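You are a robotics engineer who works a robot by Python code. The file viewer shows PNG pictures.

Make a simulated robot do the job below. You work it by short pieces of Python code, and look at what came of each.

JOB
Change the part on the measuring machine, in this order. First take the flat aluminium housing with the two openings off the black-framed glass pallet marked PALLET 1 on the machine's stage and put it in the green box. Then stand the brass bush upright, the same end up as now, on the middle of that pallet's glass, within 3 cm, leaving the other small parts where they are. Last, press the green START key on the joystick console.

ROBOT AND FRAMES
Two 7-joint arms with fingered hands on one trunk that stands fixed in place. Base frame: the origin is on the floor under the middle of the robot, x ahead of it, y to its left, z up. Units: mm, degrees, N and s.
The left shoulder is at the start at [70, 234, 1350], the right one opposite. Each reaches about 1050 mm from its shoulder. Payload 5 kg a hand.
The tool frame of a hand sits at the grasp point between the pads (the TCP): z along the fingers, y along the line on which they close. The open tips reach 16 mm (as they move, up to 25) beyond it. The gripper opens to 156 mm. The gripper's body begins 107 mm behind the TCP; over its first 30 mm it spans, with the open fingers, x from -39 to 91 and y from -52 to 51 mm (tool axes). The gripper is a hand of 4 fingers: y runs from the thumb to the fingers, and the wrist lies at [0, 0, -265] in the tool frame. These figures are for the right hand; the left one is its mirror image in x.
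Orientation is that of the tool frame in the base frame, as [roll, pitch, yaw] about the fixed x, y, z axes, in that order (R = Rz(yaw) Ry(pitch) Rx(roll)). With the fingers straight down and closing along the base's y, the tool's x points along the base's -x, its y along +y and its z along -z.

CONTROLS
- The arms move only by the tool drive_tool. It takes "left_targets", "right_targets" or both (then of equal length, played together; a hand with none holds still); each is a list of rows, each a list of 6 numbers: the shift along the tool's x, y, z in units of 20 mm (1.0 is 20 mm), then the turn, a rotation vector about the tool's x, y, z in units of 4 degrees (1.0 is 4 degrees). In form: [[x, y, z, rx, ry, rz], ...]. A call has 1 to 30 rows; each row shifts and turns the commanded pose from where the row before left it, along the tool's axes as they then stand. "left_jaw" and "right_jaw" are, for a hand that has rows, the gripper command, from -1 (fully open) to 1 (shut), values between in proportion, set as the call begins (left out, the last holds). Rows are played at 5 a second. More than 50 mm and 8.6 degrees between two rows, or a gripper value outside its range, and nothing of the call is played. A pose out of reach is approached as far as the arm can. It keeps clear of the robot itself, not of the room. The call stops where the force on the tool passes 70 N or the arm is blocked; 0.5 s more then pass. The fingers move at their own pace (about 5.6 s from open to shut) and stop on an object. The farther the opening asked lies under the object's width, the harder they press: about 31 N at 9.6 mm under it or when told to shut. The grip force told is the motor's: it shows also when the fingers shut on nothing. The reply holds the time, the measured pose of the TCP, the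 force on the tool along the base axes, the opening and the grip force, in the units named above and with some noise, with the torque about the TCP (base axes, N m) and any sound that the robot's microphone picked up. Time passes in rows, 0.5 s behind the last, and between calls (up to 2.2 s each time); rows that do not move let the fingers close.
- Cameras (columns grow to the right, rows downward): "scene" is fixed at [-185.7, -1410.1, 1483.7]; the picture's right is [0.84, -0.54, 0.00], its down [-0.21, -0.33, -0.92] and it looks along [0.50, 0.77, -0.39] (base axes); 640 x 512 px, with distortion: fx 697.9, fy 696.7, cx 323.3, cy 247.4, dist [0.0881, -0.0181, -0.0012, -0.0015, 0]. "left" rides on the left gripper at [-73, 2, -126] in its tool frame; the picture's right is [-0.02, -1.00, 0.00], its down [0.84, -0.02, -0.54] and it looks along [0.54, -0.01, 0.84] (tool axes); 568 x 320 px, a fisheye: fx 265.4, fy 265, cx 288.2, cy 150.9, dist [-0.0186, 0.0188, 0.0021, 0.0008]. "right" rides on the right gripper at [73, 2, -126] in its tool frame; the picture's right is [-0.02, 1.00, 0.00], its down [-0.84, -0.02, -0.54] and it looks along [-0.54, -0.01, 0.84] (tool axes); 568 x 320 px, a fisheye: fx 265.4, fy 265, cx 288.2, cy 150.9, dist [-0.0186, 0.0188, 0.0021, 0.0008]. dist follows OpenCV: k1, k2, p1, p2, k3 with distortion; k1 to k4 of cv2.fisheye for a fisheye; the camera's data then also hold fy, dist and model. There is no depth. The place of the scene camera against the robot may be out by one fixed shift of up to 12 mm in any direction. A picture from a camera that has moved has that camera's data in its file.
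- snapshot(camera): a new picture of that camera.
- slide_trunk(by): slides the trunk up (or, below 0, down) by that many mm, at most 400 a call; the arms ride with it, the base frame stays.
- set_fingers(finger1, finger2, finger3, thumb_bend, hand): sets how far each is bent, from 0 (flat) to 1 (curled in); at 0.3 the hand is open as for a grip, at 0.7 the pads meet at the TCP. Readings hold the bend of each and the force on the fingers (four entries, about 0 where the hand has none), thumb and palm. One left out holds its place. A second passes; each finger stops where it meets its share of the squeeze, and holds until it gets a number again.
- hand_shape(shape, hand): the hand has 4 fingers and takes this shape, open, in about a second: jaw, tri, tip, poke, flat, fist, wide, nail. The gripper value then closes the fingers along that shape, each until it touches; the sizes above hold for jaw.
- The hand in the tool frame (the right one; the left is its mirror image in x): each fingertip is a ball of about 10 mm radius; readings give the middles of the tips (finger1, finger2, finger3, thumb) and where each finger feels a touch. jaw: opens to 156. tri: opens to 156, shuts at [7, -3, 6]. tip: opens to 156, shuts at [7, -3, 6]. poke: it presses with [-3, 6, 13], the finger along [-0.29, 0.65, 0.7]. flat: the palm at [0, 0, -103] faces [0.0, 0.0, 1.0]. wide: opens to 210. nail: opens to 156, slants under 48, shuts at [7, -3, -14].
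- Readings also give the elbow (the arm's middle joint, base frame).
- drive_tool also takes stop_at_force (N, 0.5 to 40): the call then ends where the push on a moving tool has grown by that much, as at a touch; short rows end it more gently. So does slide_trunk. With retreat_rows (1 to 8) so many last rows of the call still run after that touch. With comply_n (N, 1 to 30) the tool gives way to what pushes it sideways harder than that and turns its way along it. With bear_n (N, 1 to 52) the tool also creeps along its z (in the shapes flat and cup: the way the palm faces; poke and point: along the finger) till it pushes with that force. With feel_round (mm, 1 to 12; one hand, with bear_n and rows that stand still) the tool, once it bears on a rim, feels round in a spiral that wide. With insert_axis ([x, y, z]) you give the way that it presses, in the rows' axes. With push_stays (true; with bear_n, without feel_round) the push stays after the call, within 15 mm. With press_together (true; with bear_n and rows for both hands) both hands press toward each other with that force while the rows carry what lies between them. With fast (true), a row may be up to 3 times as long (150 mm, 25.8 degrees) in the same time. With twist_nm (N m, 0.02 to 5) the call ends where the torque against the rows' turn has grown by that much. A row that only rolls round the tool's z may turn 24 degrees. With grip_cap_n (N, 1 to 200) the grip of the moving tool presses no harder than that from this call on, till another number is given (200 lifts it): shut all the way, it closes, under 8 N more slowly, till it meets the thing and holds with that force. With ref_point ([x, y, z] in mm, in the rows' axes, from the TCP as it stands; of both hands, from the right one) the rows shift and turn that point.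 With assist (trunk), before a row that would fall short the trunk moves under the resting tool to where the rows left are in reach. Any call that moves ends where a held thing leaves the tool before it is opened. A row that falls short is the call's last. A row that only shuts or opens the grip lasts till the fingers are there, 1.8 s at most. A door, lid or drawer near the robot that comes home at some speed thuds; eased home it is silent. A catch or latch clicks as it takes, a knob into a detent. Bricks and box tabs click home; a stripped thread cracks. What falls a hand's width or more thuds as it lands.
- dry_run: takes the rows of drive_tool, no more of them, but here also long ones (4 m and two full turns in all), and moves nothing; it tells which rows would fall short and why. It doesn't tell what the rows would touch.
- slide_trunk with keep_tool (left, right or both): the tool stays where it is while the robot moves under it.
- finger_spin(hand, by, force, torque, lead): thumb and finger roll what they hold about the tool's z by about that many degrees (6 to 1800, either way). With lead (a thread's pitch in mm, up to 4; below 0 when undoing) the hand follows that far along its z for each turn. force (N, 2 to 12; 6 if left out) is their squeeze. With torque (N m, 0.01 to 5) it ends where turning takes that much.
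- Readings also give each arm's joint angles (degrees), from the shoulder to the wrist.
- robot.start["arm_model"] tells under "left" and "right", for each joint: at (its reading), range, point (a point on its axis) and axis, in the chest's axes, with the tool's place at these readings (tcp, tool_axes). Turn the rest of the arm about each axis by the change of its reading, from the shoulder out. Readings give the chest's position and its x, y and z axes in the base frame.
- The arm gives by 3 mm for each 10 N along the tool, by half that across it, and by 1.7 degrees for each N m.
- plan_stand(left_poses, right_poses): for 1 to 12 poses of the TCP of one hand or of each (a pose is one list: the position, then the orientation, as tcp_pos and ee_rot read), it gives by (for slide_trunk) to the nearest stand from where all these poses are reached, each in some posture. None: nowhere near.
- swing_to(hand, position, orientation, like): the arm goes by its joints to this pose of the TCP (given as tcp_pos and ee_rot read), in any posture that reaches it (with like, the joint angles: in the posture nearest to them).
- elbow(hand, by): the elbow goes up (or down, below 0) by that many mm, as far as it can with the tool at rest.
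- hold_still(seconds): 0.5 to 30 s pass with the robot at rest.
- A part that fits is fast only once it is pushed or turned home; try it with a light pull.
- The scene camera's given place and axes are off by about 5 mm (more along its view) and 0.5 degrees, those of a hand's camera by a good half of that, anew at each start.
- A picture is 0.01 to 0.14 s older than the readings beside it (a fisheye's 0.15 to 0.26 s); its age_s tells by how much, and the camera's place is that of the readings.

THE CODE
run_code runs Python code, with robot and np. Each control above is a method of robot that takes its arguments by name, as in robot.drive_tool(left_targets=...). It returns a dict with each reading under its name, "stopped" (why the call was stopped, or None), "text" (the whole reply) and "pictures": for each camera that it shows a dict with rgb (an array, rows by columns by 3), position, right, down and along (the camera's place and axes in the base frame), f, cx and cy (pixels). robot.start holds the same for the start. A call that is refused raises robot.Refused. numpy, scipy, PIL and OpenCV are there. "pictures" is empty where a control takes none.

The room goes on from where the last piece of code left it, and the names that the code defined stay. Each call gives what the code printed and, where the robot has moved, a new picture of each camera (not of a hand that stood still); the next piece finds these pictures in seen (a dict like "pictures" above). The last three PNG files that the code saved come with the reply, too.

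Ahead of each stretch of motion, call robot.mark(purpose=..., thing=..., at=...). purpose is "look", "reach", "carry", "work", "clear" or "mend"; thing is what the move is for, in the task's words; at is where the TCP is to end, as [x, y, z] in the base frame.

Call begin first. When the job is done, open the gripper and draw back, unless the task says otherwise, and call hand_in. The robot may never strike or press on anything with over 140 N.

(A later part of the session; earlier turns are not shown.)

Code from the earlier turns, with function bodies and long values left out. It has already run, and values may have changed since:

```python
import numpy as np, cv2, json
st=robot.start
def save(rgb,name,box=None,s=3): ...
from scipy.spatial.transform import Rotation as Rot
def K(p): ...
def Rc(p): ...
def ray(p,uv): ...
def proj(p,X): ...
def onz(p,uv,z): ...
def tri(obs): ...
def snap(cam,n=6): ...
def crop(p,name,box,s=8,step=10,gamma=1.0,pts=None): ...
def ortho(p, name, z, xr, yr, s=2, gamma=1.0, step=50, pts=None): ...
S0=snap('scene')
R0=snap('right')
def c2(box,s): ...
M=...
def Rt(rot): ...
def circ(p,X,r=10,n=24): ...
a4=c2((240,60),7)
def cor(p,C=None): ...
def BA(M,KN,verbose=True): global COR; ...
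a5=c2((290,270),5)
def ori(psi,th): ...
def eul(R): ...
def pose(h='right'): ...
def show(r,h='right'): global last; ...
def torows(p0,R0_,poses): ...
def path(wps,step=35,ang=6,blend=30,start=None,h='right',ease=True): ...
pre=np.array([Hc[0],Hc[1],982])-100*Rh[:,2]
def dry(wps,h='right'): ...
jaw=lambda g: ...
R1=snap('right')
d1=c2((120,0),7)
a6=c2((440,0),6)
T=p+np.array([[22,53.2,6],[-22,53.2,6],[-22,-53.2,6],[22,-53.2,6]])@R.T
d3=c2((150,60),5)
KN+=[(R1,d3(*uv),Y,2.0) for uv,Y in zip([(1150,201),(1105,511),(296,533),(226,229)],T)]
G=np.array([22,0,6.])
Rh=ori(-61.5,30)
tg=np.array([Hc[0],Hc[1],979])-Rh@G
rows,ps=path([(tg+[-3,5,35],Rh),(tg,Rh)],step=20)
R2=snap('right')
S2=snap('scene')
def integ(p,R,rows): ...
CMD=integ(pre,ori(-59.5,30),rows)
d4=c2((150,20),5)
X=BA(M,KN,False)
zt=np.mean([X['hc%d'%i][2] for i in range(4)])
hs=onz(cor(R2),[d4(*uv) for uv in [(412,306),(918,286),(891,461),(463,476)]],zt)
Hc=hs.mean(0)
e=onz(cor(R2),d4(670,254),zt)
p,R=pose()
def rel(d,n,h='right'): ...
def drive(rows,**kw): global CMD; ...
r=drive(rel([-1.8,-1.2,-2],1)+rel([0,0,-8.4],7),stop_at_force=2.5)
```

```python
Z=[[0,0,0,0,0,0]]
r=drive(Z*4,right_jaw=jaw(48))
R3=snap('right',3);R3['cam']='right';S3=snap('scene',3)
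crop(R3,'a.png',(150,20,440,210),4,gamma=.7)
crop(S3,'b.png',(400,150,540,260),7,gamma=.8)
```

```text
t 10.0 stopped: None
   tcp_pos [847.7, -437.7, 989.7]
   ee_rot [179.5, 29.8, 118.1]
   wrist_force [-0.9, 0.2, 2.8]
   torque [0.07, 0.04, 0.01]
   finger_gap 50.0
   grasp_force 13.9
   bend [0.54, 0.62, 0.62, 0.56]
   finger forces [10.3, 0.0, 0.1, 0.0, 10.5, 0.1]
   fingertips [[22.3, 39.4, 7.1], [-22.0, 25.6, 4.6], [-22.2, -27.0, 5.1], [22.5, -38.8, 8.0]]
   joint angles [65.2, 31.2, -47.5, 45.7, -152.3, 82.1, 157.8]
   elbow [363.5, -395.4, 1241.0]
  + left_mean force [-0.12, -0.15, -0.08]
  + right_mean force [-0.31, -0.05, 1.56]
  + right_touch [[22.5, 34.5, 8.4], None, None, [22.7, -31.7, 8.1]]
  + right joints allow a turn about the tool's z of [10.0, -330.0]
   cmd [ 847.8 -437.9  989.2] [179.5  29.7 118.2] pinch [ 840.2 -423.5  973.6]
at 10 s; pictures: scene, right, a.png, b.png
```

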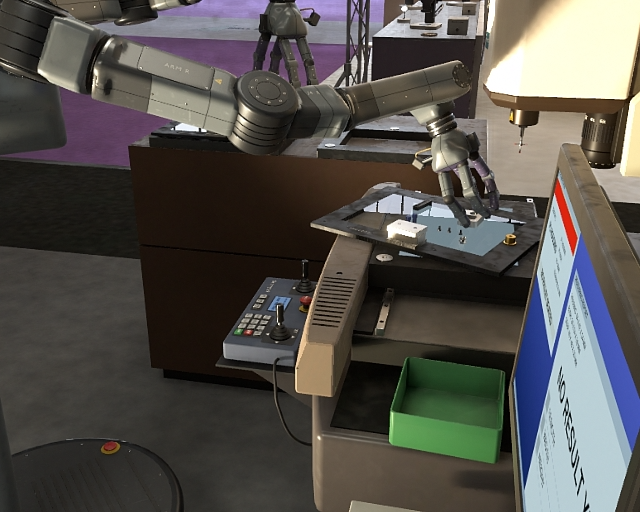

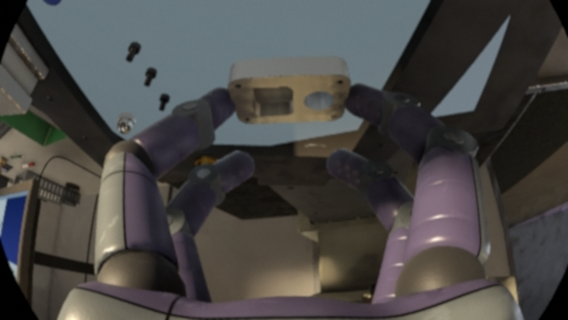

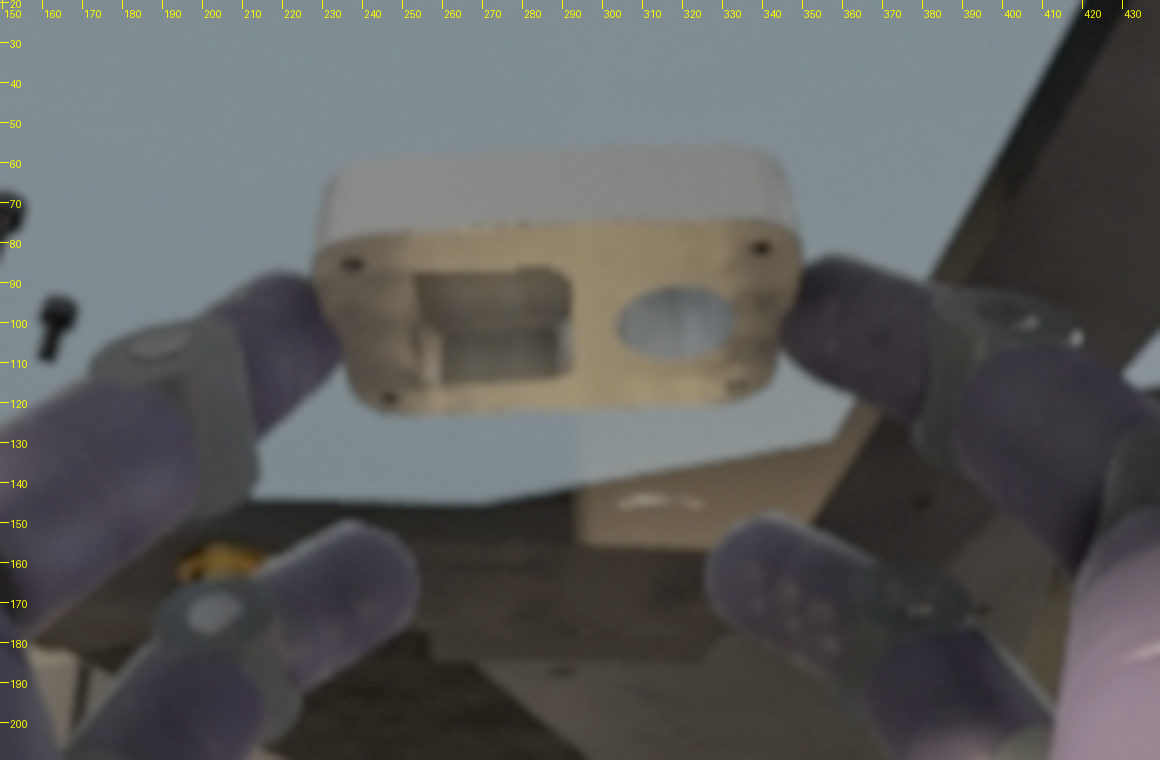

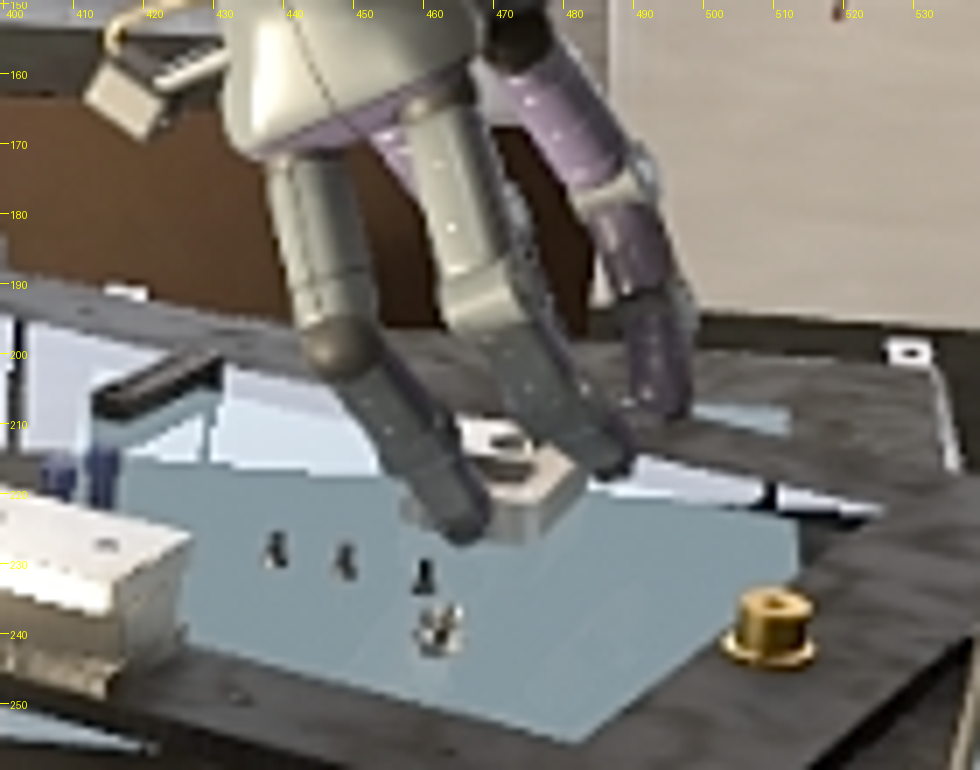

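```python
boxD=onz(cor(S0),a5(505,705),X['boxB'][2]);Bc=(X['boxA']+X['boxB']+X['boxC']+boxD)/4;print(Bc,X['boxfloorB'])
Rb=ori(-48,30);tb=np.array([Bc[0],Bc[1],X['boxfloorB'][2]+12.5])-Rb@G
robot.mark(purpose="carry",thing="flat aluminium housing",at=tb.tolist())
p,R=CMD
rows,ps=path([(p+[0,0,15],R),(p+[-22,16,70],R)],step=16,start=CMD,blend=10)
r=drive(rows)
R4=snap('right',3);R4['cam']='right';S4=snap('scene',3)
crop(R4,'a.png',(150,20,440,210),4,gamma=.7)
crop(S4,'b.png',(380,150,550,285),7,gamma=.8)
```

```text
[ 487.8 -757.3  860.8] [ 593.4 -762.9  806.2]
t 11.9 stopped: None
   tcp_pos [825.3, -422.4, 1060.1]
   ee_rot [179.5, 29.8, 118.1]
   wrist_force [0.3, 0.4, -0.5]
   torque [0.0, 0.04, 0.0]
   finger_gap 51.4
   grasp_force 8.4
   bend [0.54, 0.6, 0.6, 0.56]
   finger forces [6.2, 0.0, 0.0, 0.1, 6.1, 0.0]
   fingertips [[22.3, 39.4, 7.1], [-22.2, 28.5, 5.3], [-21.7, -28.5, 4.9], [22.5, -38.8, 8.0]]
   joint angles [66.3, 36.2, -47.4, 58.0, -149.8, 91.6, 159.6]
   elbow [352.2, -423.5, 1250.5]
  + right_touch [[21.9, 32.9, 7.5], None, None, [21.9, -30.8, 7.5]]
  + right joints allow a turn about the tool's z of [20.0, -340.0]
   cmd [ 825.8 -421.9 1059.2] [179.5  29.7 118.2] pinch [ 817.8 -408.2 1044. ]
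at 12 s; pictures: scene, right, a.png, b.png
```

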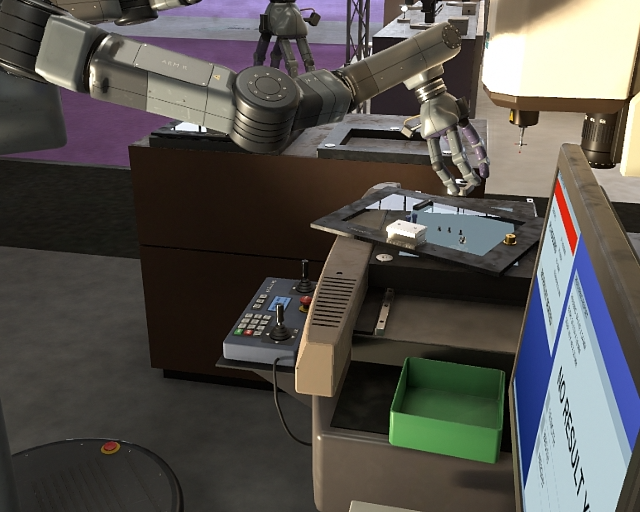

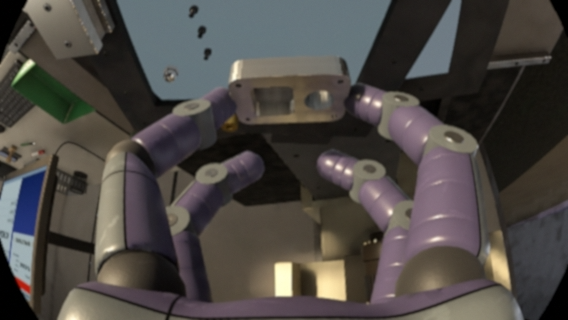

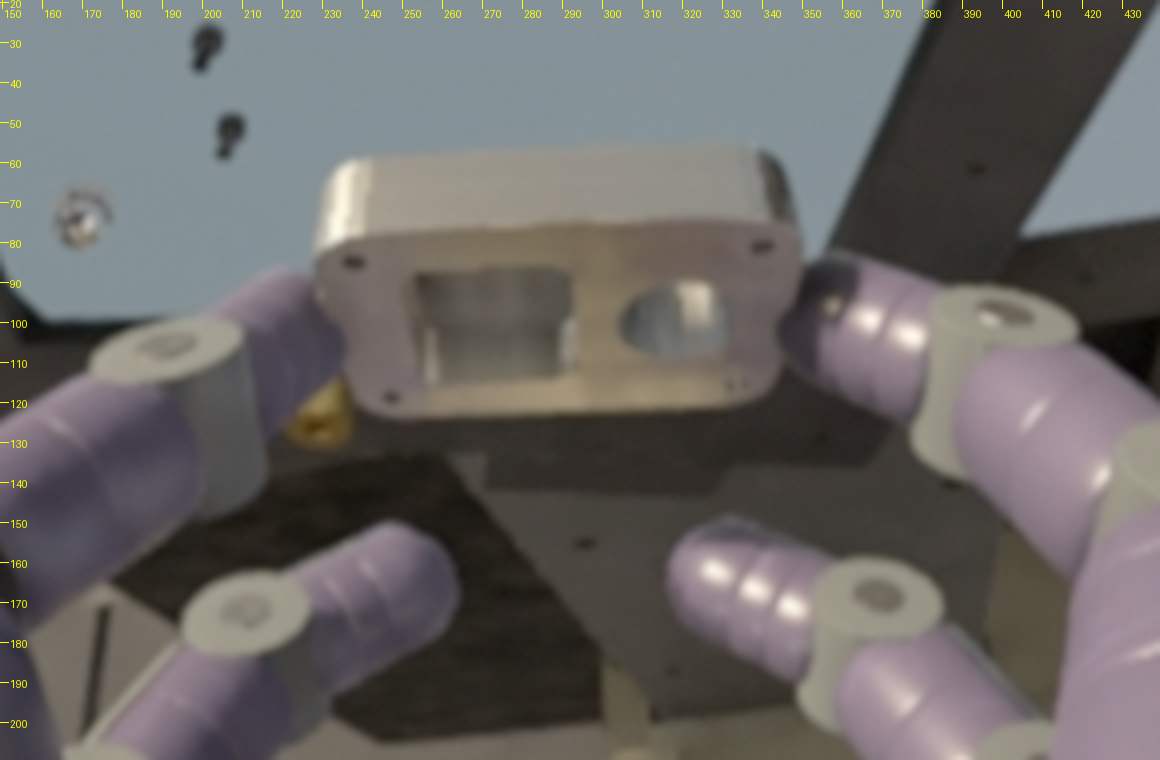

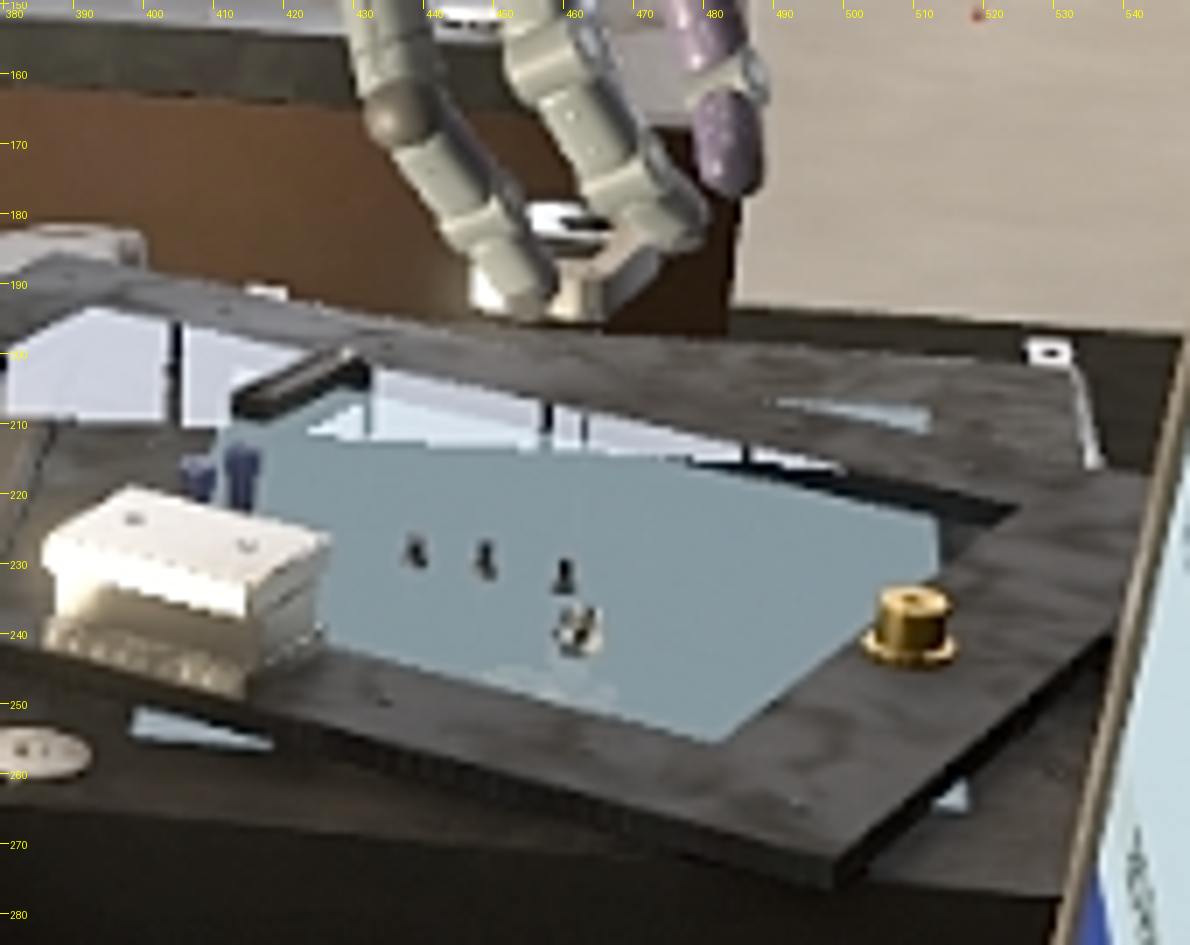

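```python
rows,ps=path([((620,-640,1050),ori(-52,30)),(tb+[0,0,130],Rb),(tb+[0,0,22],Rb)],step=28,start=CMD,blend=45)
print(len(rows),robot.dry_run(right_targets=rows)['text'])
r=drive(rows)
R5=snap('right',3);R5['cam']='right';S5=snap('scene',3)
crop(S5,'b.png',(290,230,540,512),4,gamma=.7)
```

```text
24 every row is in reach
right fingertips at the last pose, as now bent (base frame): [[518.0, -733.0, 842.0], [534.0, -768.0, 866.0], [491.0, -807.0, 866.0], [460.0, -785.0, 842.0]]
t 17.3 stopped: None
   tcp_pos [499.3, -771.3, 858.8]
   ee_rot [-179.7, 30.2, 132.0]
   wrist_force [0.8, -0.6, 0.8]
   torque [-0.03, -0.03, 0.0]
   finger_gap 50.8
   grasp_force 6.0
   bend [0.54, 0.62, 0.62, 0.56]
   finger forces [7.5, 0.0, 0.0, 0.1, 7.5, 0.1]
   fingertips [[22.3, 39.4, 7.1], [-22.4, 25.8, 5.0], [-21.3, -26.2, 4.2], [22.5, -38.8, 8.0]]
   joint angles [23.6, 93.5, -60.6, 77.0, -104.7, 31.1, 139.6]
   elbow [90.1, -579.4, 1352.8]
  + right_touch [[22.8, 32.9, 7.1], None, None, [21.8, -30.7, 6.6]]
  + right joints allow a turn about the tool's z of [30.0, -310.0]
   cmd [ 498.5 -769.2  856.9] [180.  30. 132.] pinch [ 488.6 -759.4  842.5]
at 17 s; pictures: scene, right, b.png
```

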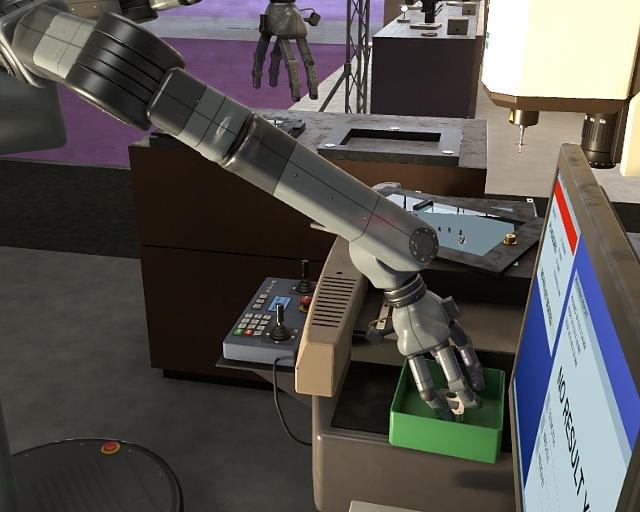

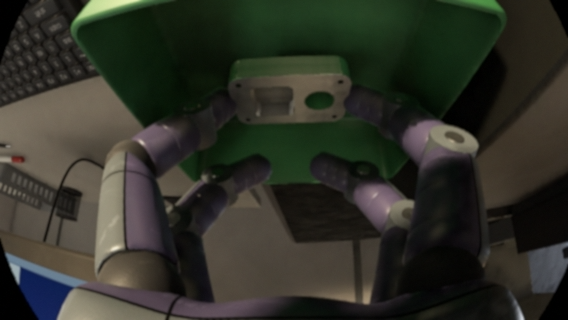

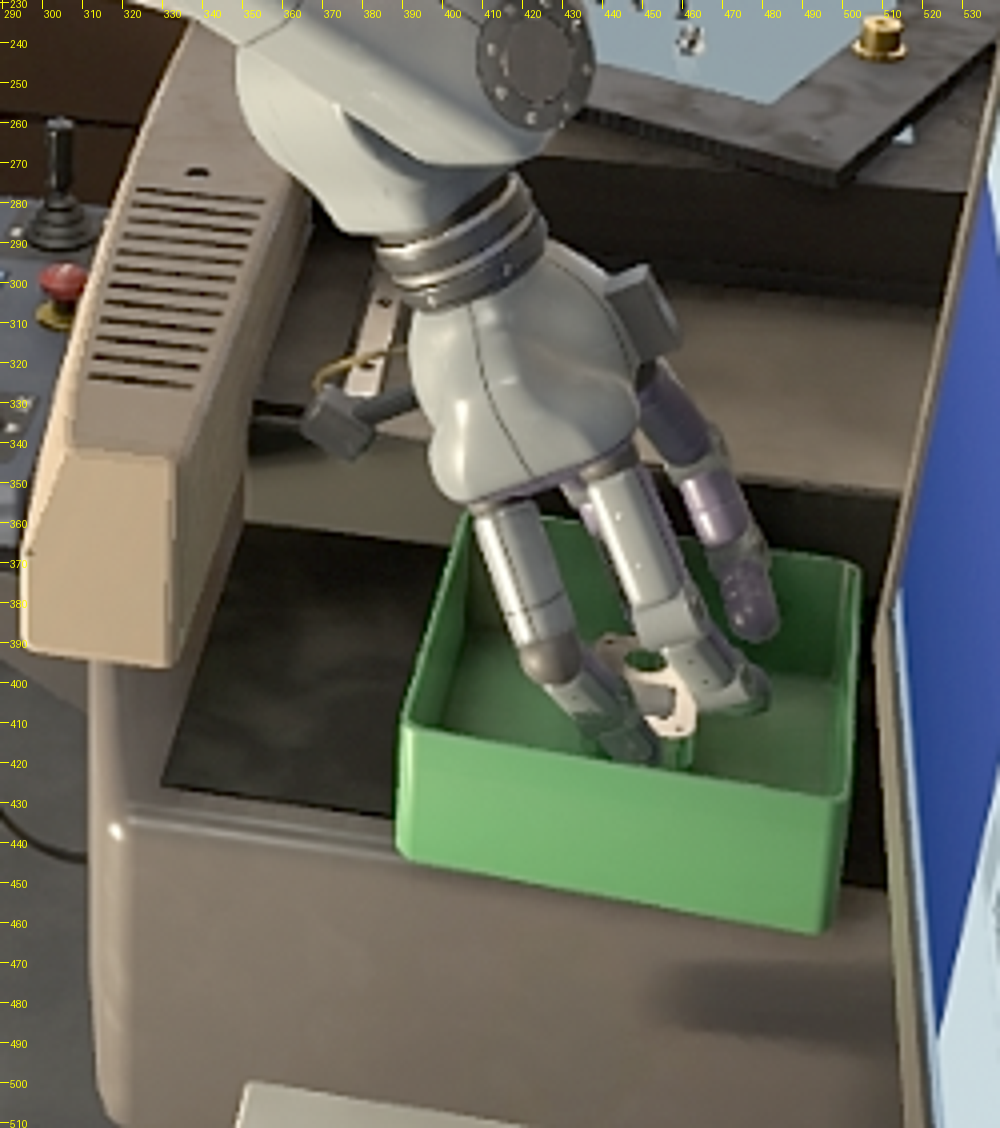

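```python
p,R=pose();q=cor(R5)
def ontoolx(q,uv,x):
    o=R.T@(q['position']-p);d=R.T@ray(q,uv);return o+d*(x-o[0])/d[0]
for nm,uv,x in [('f1 dip',(402,98),33),('f1 pip',(453,139),35),('th dip',(193,106),33),('th pip',(122,160),22),('f1 dip out',(419,102),33),('f1 pip out',(476,150),35)]:
    t=ontoolx(q,uv,x);print(nm,t,p+R@t)
for k in [X['boxA'],X['boxB'],X['boxC'],boxD]: print(R.T@(k-p),proj(q,k))
crop(R5,'a.png',(50,0,530,240),3,gamma=.5,step=20,pts=proj(q,[X['boxA'],X['boxB'],X['boxC'],boxD,X['boxfloorB']]))
```

```text
f1 dip [ 33.   55.1 -20.2] [ 514.6 -705.7  859.4]
f1 pip [ 35.   58.2 -63.1] [ 501.5 -686.2  895.4]
th dip [ 33.  -43.7 -24.6] [ 439.5 -770.   863.7]
th pip [ 22.  -72.2 -51.9] [ 415.6 -785.7  892.9]
f1 dip out [ 33.   62.5 -24.6] [ 518.6 -699.1  863.2]
f1 pip out [ 35.   64.1 -70.6] [ 503.3 -679.4  901.9]
[ 82.6  77.9 -50.2] [497.7   9.2]
[-54.   77.9  28.4] [386.4 176.6]
[-52.8 -75.8  28.7] [198.1 179.8]
[ 82.8 -77.  -50.5] [75.5 21.2]
at 17 s; pictures: a.png
```

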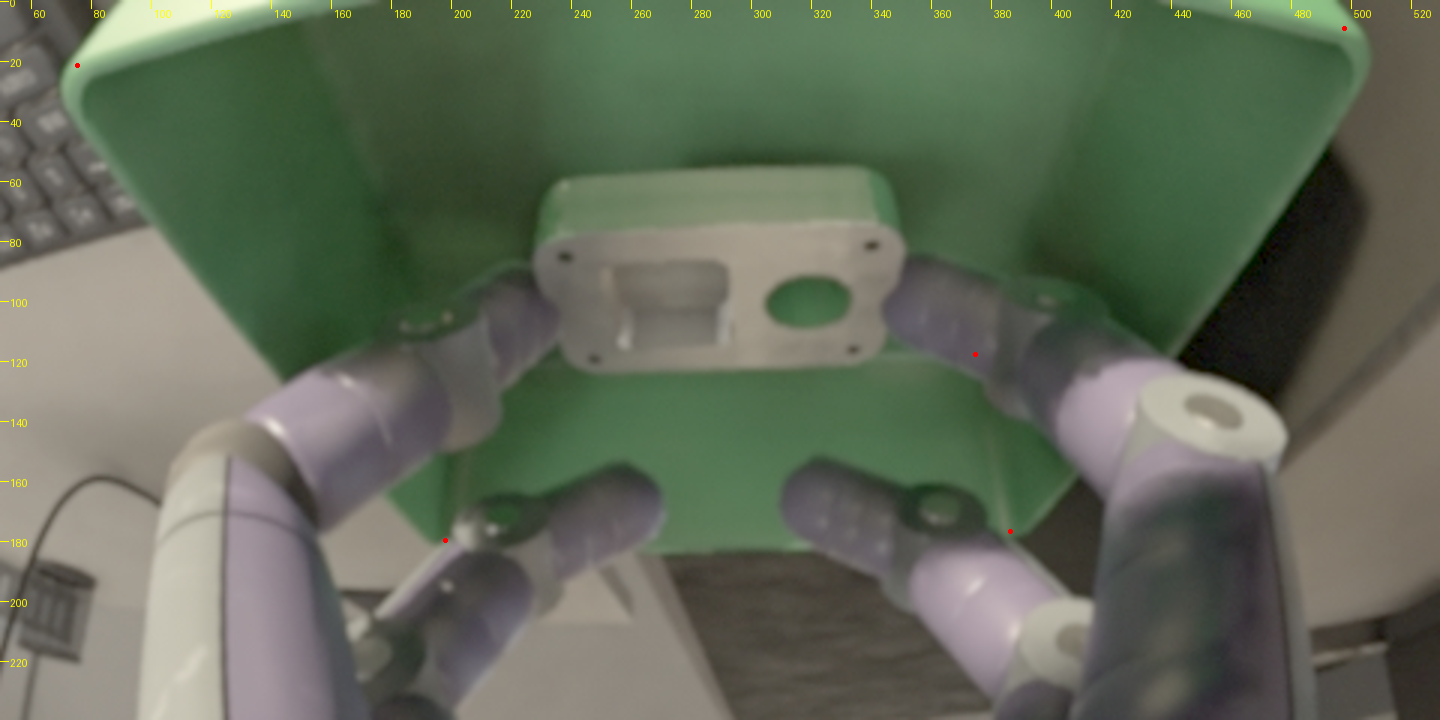

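```python
S5['cam']='scene';S4['cam']='scene';S3['cam']='scene'
e5=c2((290,230),4)
Y,res=tri([(cor(S5),e5(550,655)),(cor(R5),(131,163))]);print('thumb pip',R.T@(Y-p),Y,res)
Y,res=tri([(cor(S5),e5(603,722)),(cor(R5),(196,125))]);print('thumb dip',R.T@(Y-p),Y,res)
p0=np.array(st['right_tcp_pos']);Q0=Rt(st['right_ee_rot'])
for nm,us,ur in [('f1 pip',(686,484),(1420,427)),('f1 dip',(657,636),(1353,314)),('th dip',(1110,815),(380,342))]:
    Y,res=tri([(cor(S0),a4(*us)),(cor(R0),(ur[0]/3-.5,ur[1]/3-.5))]);print('open',nm,Q0.T@(Y-p0),res)
Y,res=tri([(cor(S0),a4(1113,610)),(cor(R0),(118,167))]);print('open th pip',Q0.T@(Y-p0),res)
for uv in [(1170,358),(1260,215),(1345,100),(288,383),(190,255),(85,122)]:
    print(R.T@(onz(q,(50+uv[0]/3-.5,uv[1]/3-.5),861)-p))
```

```text
thumb pip [ 22.2 -66.4 -53.7] [ 419.1 -781.1  894.3] [array([ 0.3, -0.3]), array([-0.8, -1.1])]
thumb dip [ 20.7 -50.  -13.5] [ 445.6 -786.2  860.3] [array([ 1.6, -1.5]), array([-3.2, -5.1])]
open f1 pip [ 30.   74.  -56.8] [array([0.6, 0.1]), array([ 1.5, -1.6])]
open f1 dip [ 29.6  86.3 -18.2] [array([0.4, 0.1]), array([ 0.9, -0.9])]
open th dip [ 29.9 -84.1 -19.8] [array([ 0.5, -0.3]), array([ 0.6, -1.5])]
open th pip [ 21.3 -69.4 -57.9] [array([-0.3,  0.3]), array([-0.5,  1.4])]
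[ 19.2  84.1 -14.2]
[ 53.   81.9 -33.8]
[ 73.6  83.9 -45.8]
[ 17.7 -81.1 -12.4]
[ 50.3 -80.5 -31.4]
[ 75.4 -82.1 -46. ]
at 17 s; pictures: none, as the robot has not moved
```

```python
r=drive(rel(np.array([0,0,-16])+1.0*R[:,1],4)+rel([0,0,-16],10),stop_at_force=2.5)
```

```text
t 19.9 stopped: stopped in row 10 (right hand): the force on the tool changed by as much as was asked; the commanded pose now lies on the row's line, as far along as the tool got
   tcp_pos [499.0, -770.7, 836.0]
   ee_rot [-179.9, 30.2, 131.9]
   wrist_force [-0.6, 0.6, 0.5]
   torque [0.07, -0.03, 0.03]
   finger_gap 49.7
   grasp_force 7.2
   bend [0.55, 0.64, 0.64, 0.56]
   finger forces [10.3, 0.0, 0.0, 0.0, 9.5, 0.0]
   fingertips [[22.4, 40.5, 6.2], [-22.0, 23.2, 3.6], [-21.8, -23.3, 3.7], [22.5, -38.8, 8.0]]
   joint angles [23.0, 90.7, -60.8, 74.6, -106.1, 30.0, 139.9]
   elbow [93.9, -585.9, 1334.0]
  + right_touch [[23.5, 32.7, 7.4], None, None, [21.9, -31.1, 7.0]]
  + right joints allow a turn about the tool's z of [30.0, -310.0]
  + stopped in row 10 (right hand) the force on the tool changed by as much as was asked; the commanded pose now lies on the row's line, as far along as the tool got
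   cmd [ 499.  -770.7  836. ] [-179.9   30.2  131.9] pinch [ 488.3 -758.8  819.7]
at 20 s; pictures: scene, right
```

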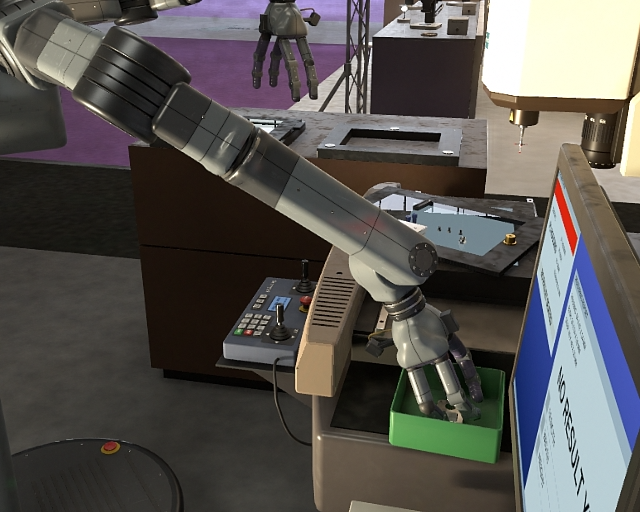

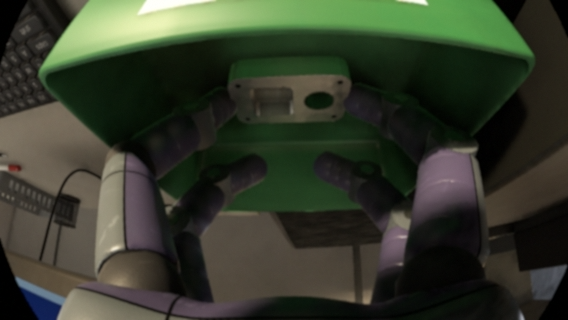

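```python
cS=cor(S0)
def uv_(P): return np.array([(P[0]+P[1])/2**.5,(P[0]-P[1])/2**.5,P[2]])
print('probe',uv_(X['probe']))
for z in (1200,1210,1220,1230,1240):
    print(z,[uv_(onz(cS,a6(*w),z)) for w in [(252,485),(303,549),(458,577),(1120,595)]])
p,R=CMD
robot.mark(purpose="clear",thing="flat aluminium housing",at=(p+[0,0,100]).tolist())
r=drive(Z*3,right_jaw=jaw(71))
if max(r['right_finger forces'])<1.5:
    rows,ps=path([(p+[0,0,100],R)],step=20,start=CMD)
    r=drive(rows)
```

```text
probe [ 350.6  979.7 1102.8]
1200 [array([ 616.9,  891.8, 1200. ]), array([ 481.9,  910.9, 1200. ]), array([ 438.1,  964.2, 1200. ]), array([ 445.2, 1183. , 1200. ])]
1210 [array([ 556.4,  891.2, 1210. ]), array([ 426.2,  909.7, 1210. ]), array([ 383.9,  961.1, 1210. ]), array([ 390.7, 1172.3, 1210. ])]
1220 [array([ 496. ,  890.6, 1220. ]), array([ 370.4,  908.4, 1220. ]), array([ 329.6,  958. , 1220. ]), array([ 336.2, 1161.6, 1220. ])]
1230 [array([ 435.6,  890. , 1230. ]), array([ 314.7,  907.2, 1230. ]), array([ 275.4,  954.9, 1230. ]), array([ 281.8, 1151. , 1230. ])]
1240 [array([ 375.1,  889.4, 1240. ]), array([ 258.9,  905.9, 1240. ]), array([ 221.2,  951.8, 1240. ]), array([ 227.3, 1140.3, 1240. ])]
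t 21.8 stopped: None
   tcp_pos [499.3, -770.8, 835.6]
   ee_rot [-179.9, 30.2, 132.1]
   wrist_force [-0.8, 0.3, 1.0]
   torque [0.0, 0.04, -0.01]
   finger_gap 72.5
   grasp_force 0.4
   bend [0.49, 0.52, 0.52, 0.52]
   finger forces [0.2, 0.0, 0.0, 0.0, 0.0, 0.0]
   fingertips [[21.1, 49.8, 5.3], [-22.6, 45.7, 6.0], [-22.3, -45.7, 5.6], [21.8, -45.4, 6.5]]
   joint angles [23.0, 90.7, -60.8, 74.5, -106.3, 30.0, 140.1]
   elbow [93.9, -585.9, 1334.0]
  + left_mean force [-0.03, -0.15, 0.05]
  + right_mean force [-0.3, -0.15, 0.91]
  + right joints allow a turn about the tool's z of [30.0, -310.0]
   cmd [ 499.  -770.7  836. ] [-179.9   30.2  131.9] pinch [ 488.6 -758.9  819.3]
t 23.6 stopped: None
   tcp_pos [499.7, -770.9, 937.6]
   ee_rot [-179.8, 30.2, 132.1]
   wrist_force [-0.2, 0.1, -0.4]
   torque [0.0, -0.02, 0.01]
   finger_gap 70.8
   grasp_force 0.1
   bend [0.52, 0.52, 0.52, 0.52]
   finger forces [0.0, 0.0, 0.0, 0.0, 0.0, 0.0]
   fingertips [[22.3, 45.3, 5.9], [-22.6, 45.7, 6.0], [-22.3, -45.7, 5.6], [21.8, -45.4, 6.5]]
   joint angles [24.9, 101.8, -58.2, 83.7, -99.1, 35.3, 136.9]
   elbow [68.3, -580.8, 1397.6]
  + right joints allow a turn about the tool's z of [30.0, -310.0]
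   cmd [ 499.  -770.7  936. ] [-179.9   30.2  131.9] pinch [ 489.  -759.   921.3]
at 24 s; pictures: scene, right
```

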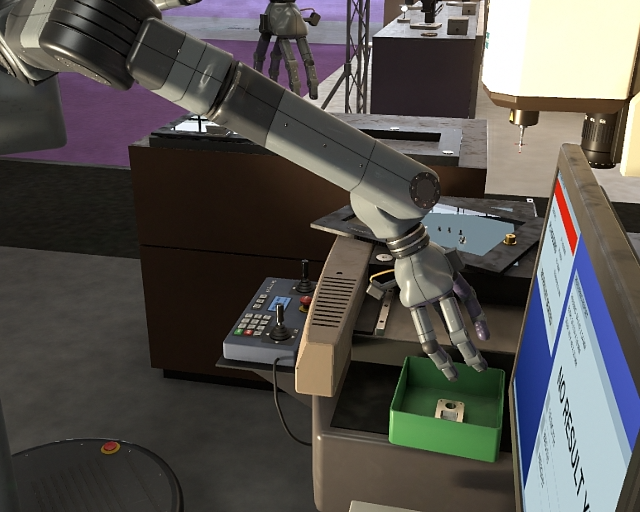

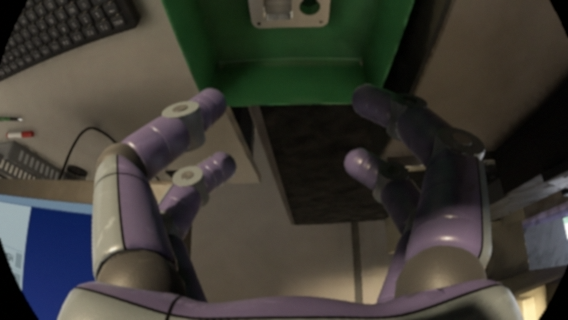

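```python
Ru=ori(-30,30)
Bu=X['bushtop'].copy()
tu=np.array([Bu[0],Bu[1],974.5])-Ru@G
robot.mark(purpose="reach",thing="brass bush",at=tu.tolist())
preu=tu+np.array([-14,8,48])
rows,ps=path([((600,-695,1025),ori(-42,30)),(preu,Ru)],step=35,start=CMD,blend=60)
t=robot.dry_run(right_targets=rows+torows(preu,Ru,[(tu,Ru)]))['text'];print(t)
if t.startswith('every'):
    r=drive(rows,right_jaw=jaw(44))
    R6=snap('right');R6['cam']='right';S6=snap('scene');S6['cam']='scene'
    crop(R6,'a.png',(220,30,360,130),10,gamma=.6,pts=proj(cor(R6),[X['bushtop'],X['bushbase']]))
    crop(S6,'b.png',(485,220,535,255),24,step=5,gamma=.8)
```

```text
every row is in reach
right fingertips at the last pose, as now bent (base frame): [[842.0, -512.0, 975.0], [875.0, -530.0, 997.0], [830.0, -609.0, 997.0], [797.0, -590.0, 975.0]]
t 26.9 stopped: None
   tcp_pos [819.8, -550.2, 1038.3]
   ee_rot [-179.5, 30.0, 150.4]
   wrist_force [-0.5, -0.5, -0.4]
   torque [0.02, 0.02, 0.0]
   finger_gap 42.7
   grasp_force 0.1
   bend [0.59, 0.59, 0.59, 0.59]
   finger forces [0.1, 0.0, 0.0, 0.1, 0.0, 0.0]
   fingertips [[22.0, 32.4, 6.0], [-22.7, 32.4, 6.2], [-21.6, -31.5, 6.3], [21.9, -31.0, 7.1]]
   joint angles [57.0, 51.6, -40.4, 59.0, -132.7, 71.1, 117.8]
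   elbow [282.5, -499.7, 1240.9]
  + right joints allow a turn about the tool's z of [70.0, -290.0]
   cmd [ 820.  -552.  1038.7] [180.  30. 150.] pinch [ 805.8 -542.3 1022.1]
at 27 s; pictures: scene, right, a.png, b.png
```

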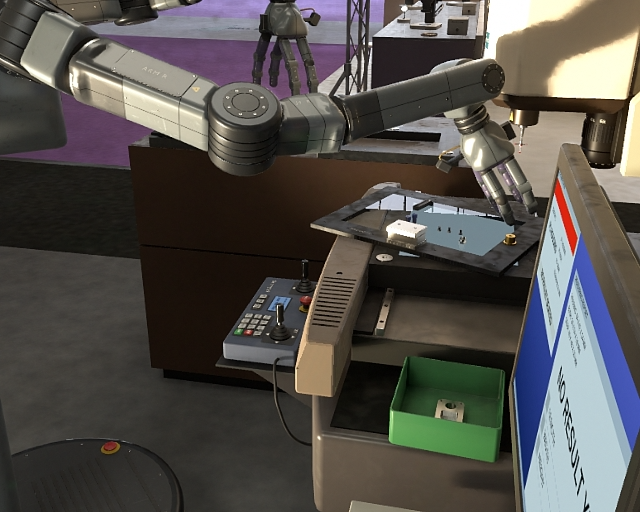

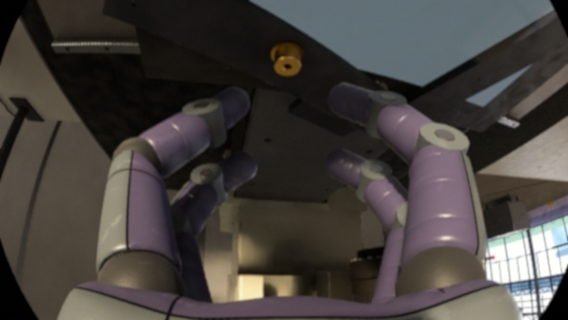

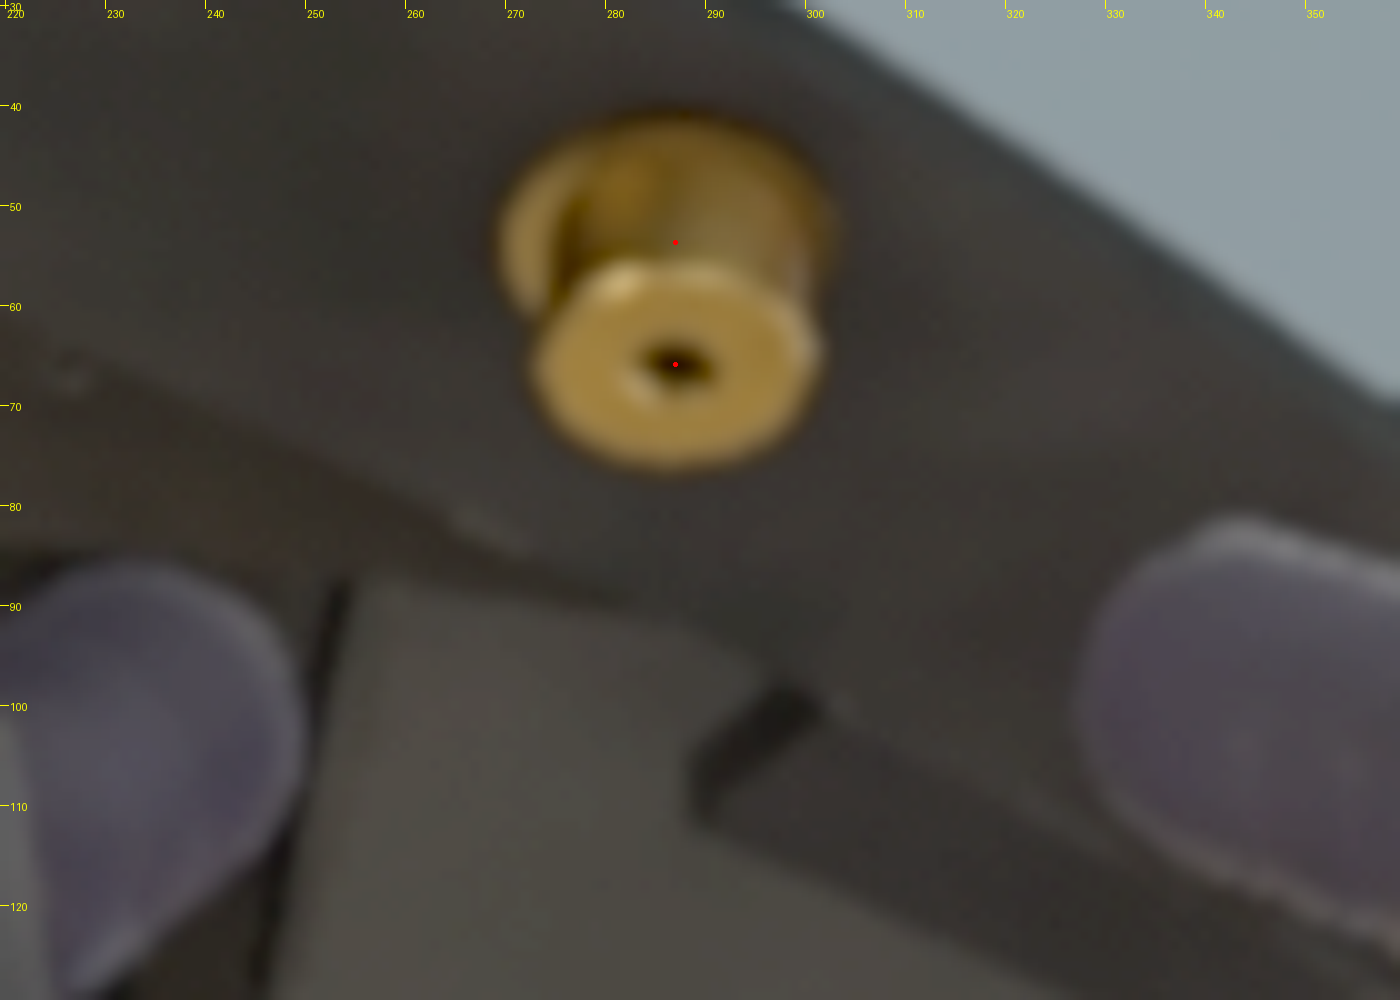

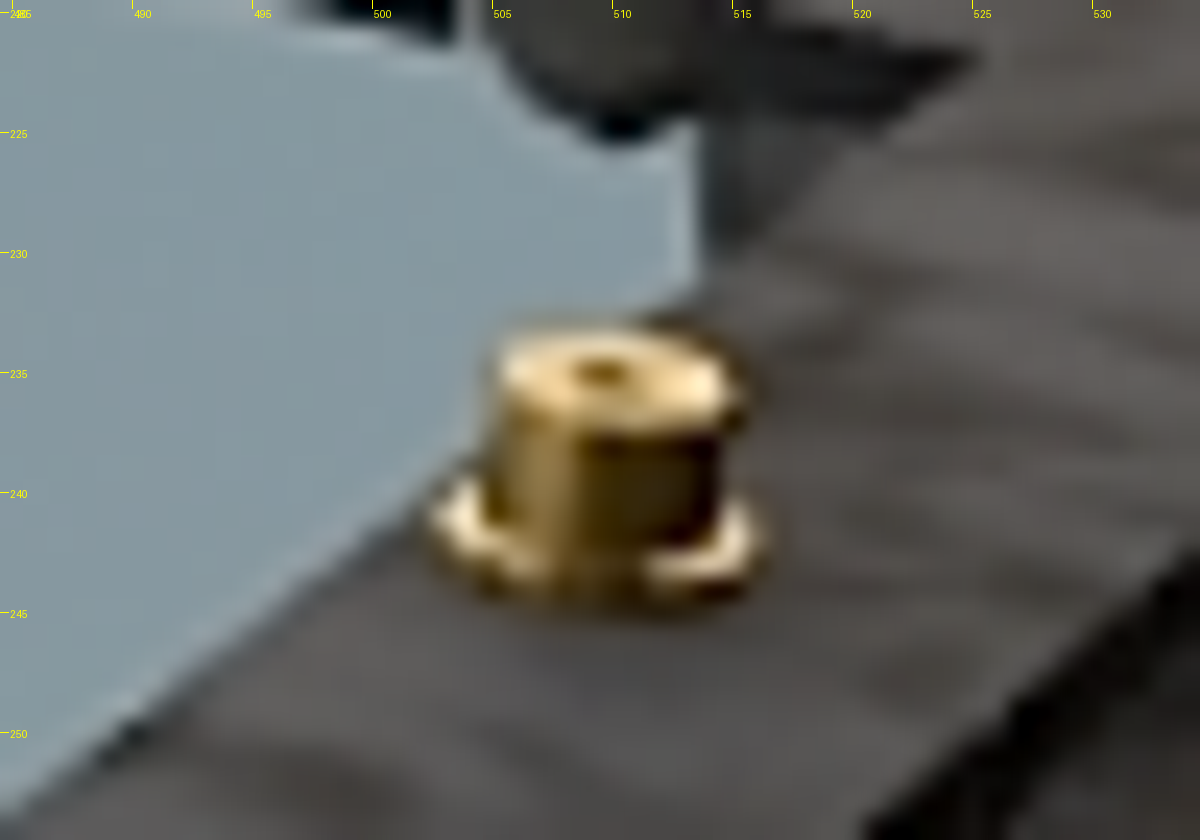

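```python
rows,ps=path([(tu+[0,0,25],Ru),(tu+[0,0,5],Ru)],step=15,start=CMD,blend=10)
r=drive(rows)
p,R=pose();e=np.array([Bu[0],Bu[1],973.8])-(p+R@G);print(e)
r=drive(rel(e,4),stop_at_force=2.5)
R7=snap('right');R7['cam']='right';S7=snap('scene');S7['cam']='scene'
p,R=pose()
crop(R7,'a.png',(220,50,360,150),8,gamma=.6,pts=proj(cor(R7),[X['bushtop'],X['bushbase'],p+R@G]))
crop(S7,'b.png',(470,190,550,260),12,gamma=.8)
```

```text
t 28.5 stopped: None
   tcp_pos [834.0, -556.7, 995.3]
   ee_rot [-179.6, 30.0, 150.3]
   wrist_force [-1.0, -0.8, 0.1]
   torque [0.0, 0.03, 0.01]
   finger_gap 42.7
   grasp_force 0.0
   bend [0.59, 0.59, 0.59, 0.59]
   finger forces [0.0, 0.1, 0.1, 0.0, 0.1, 0.1]
   fingertips [[22.0, 32.4, 6.0], [-22.7, 32.4, 6.2], [-21.6, -31.5, 6.3], [21.9, -31.0, 7.1]]
   joint angles [56.8, 47.7, -41.0, 51.5, -133.9, 65.9, 115.5]
   elbow [295.0, -479.8, 1233.4]
  + right joints allow a turn about the tool's z of [60.0, -290.0]
   cmd [ 834.  -560.   995.7] [-180.   30.  150.] pinch [ 820.  -548.8  979.1]
[ 0.1 -3.2 -5.3]
t 29.6 stopped: None
   tcp_pos [834.5, -562.2, 990.6]
   ee_rot [-179.7, 30.1, 150.3]
   wrist_force [0.2, 1.1, 0.6]
   torque [0.03, 0.0, -0.01]
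   finger_gap 42.7
   grasp_force 0.1
   bend [0.59, 0.59, 0.59, 0.59]
   finger forces [1.1, 0.0, 0.0, 0.1, 0.0, 0.1]
   fingertips [[22.0, 32.4, 6.0], [-22.7, 32.4, 6.2], [-21.6, -31.5, 6.3], [21.9, -31.0, 7.1]]
   joint angles [56.5, 47.8, -40.9, 51.0, -133.7, 65.3, 115.1]
   elbow [293.9, -477.6, 1230.4]
  + right_touch [[27.6, 31.2, 17.0], None, None, None]
  + right joints allow a turn about the tool's z of [60.0, -290.0]
   cmd [ 834.1 -563.1  990.4] [-180.   30.  150.] pinch [ 820.6 -554.3  974.4]
at 30 s; pictures: scene, right, a.png, b.png
```

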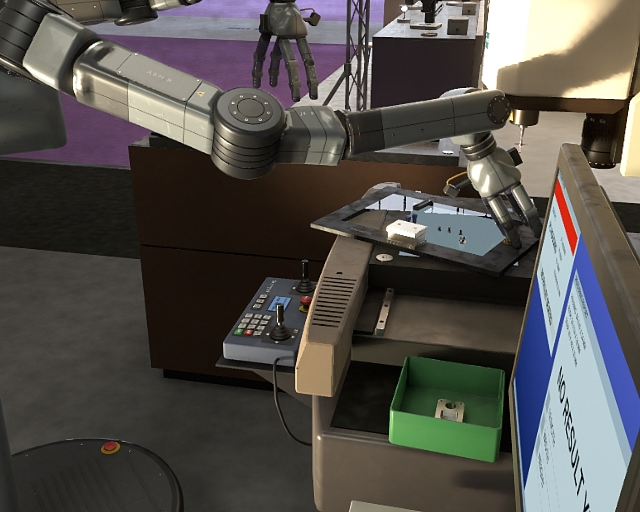

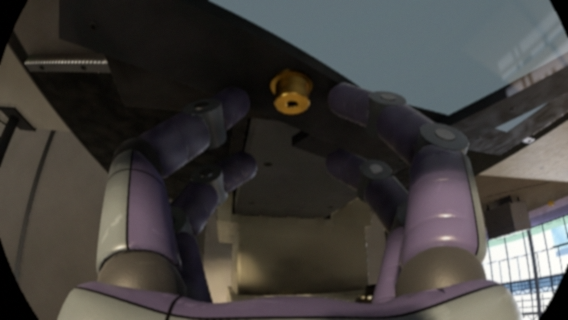

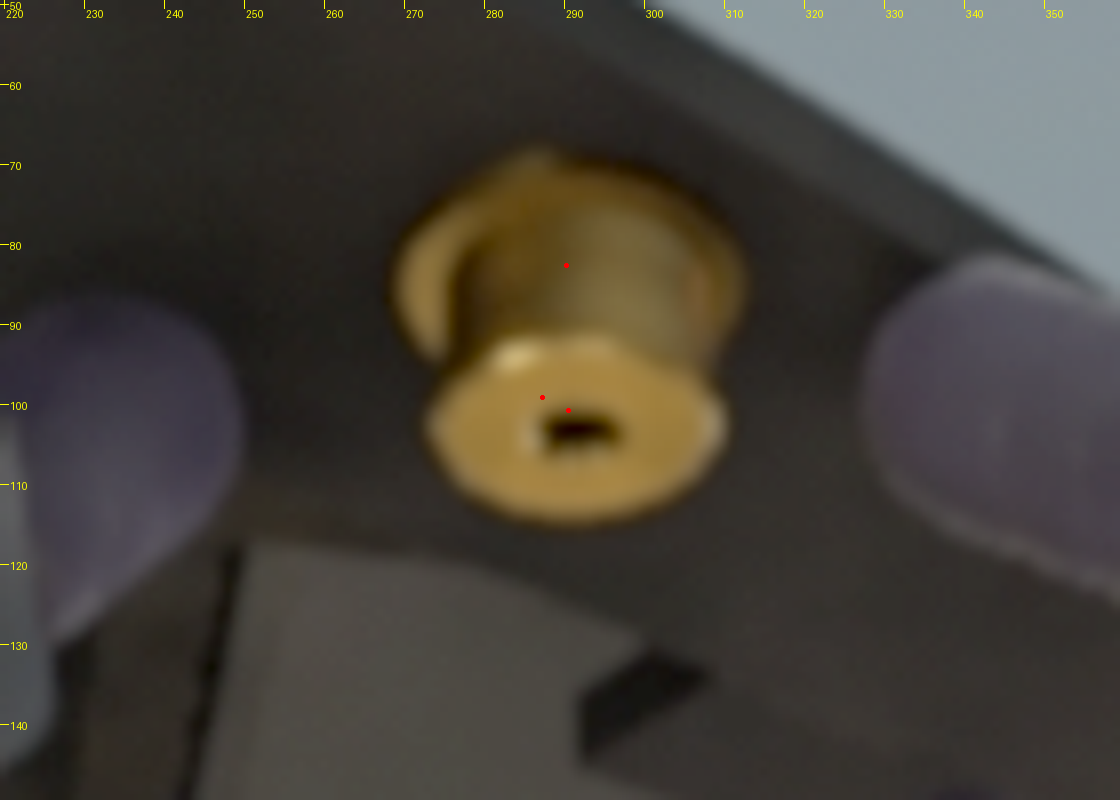

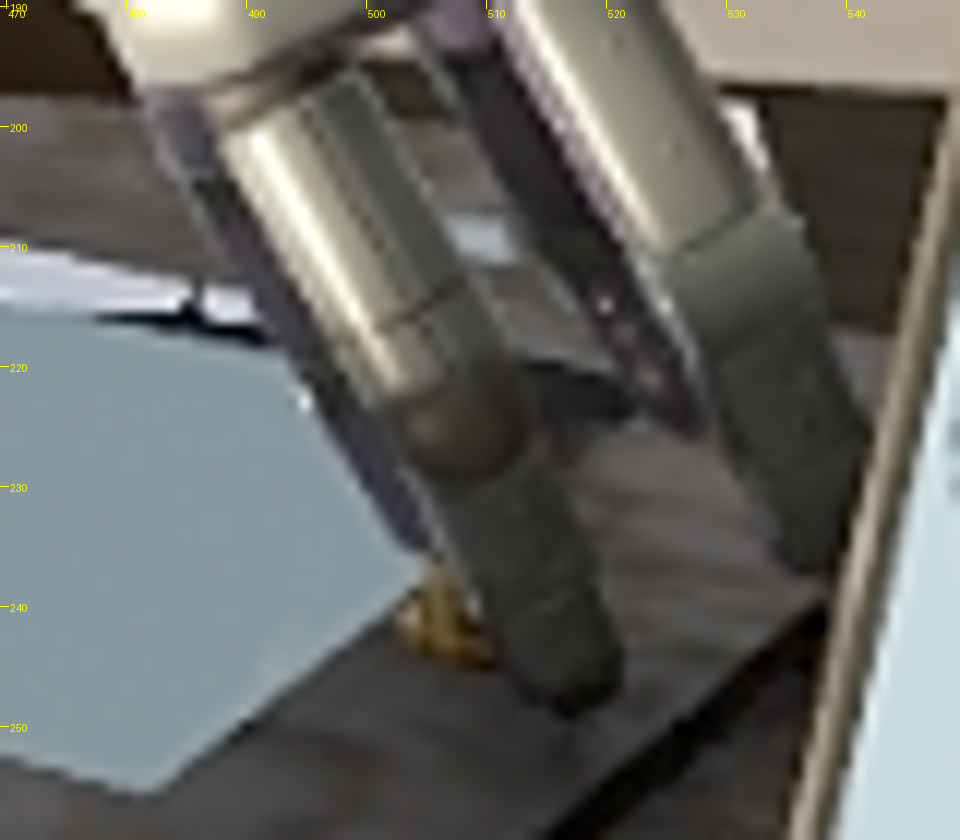

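```python
r=drive(rel(1.6*R[:,1]+[0.5,-0.3,0.3],2)+Z*4,right_jaw=1,grip_cap_n=14)
R8=snap('right');R8['cam']='right';S8=snap('scene');S8['cam']='scene'
p,R=pose()
crop(R8,'a.png',(220,50,360,200),6,gamma=.6,pts=proj(cor(R8),[X['bushtop'],X['bushbase'],p+R@G]))
```

```text
t 32.5 stopped: None
   tcp_pos [834.8, -561.3, 989.9]
   ee_rot [-179.6, 30.1, 150.3]
   wrist_force [-0.3, -0.1, -0.1]
   torque [-0.02, 0.02, 0.03]
   finger_gap 8.3
   grasp_force 6.6
   bend [0.65, 0.71, 0.71, 0.68]
   finger forces [5.8, 0.0, 0.1, 0.1, 5.5, 0.1]
   fingertips [[21.8, 20.5, 5.3], [-21.9, 7.7, 5.2], [-22.2, -6.8, 4.9], [21.9, -13.4, 6.1]]
   joint angles [56.7, 47.5, -40.9, 50.5, -133.9, 65.1, 115.0]
   elbow [292.0, -477.1, 1234.0]
  + left_mean force [0.1, -0.09, 0.01]
  + right_mean force [-0.39, 0.03, -0.06]
  + right_touch [[24.3, 13.8, 6.6], None, None, [22.6, -5.9, 5.2]]
  + right joints allow a turn about the tool's z of [60.0, -290.0]
   cmd [ 835.4 -562.   990.7] [-180.   30.  150.] pinch [ 820.9 -553.4  973.7]
at 33 s; pictures: scene, right, a.png
```

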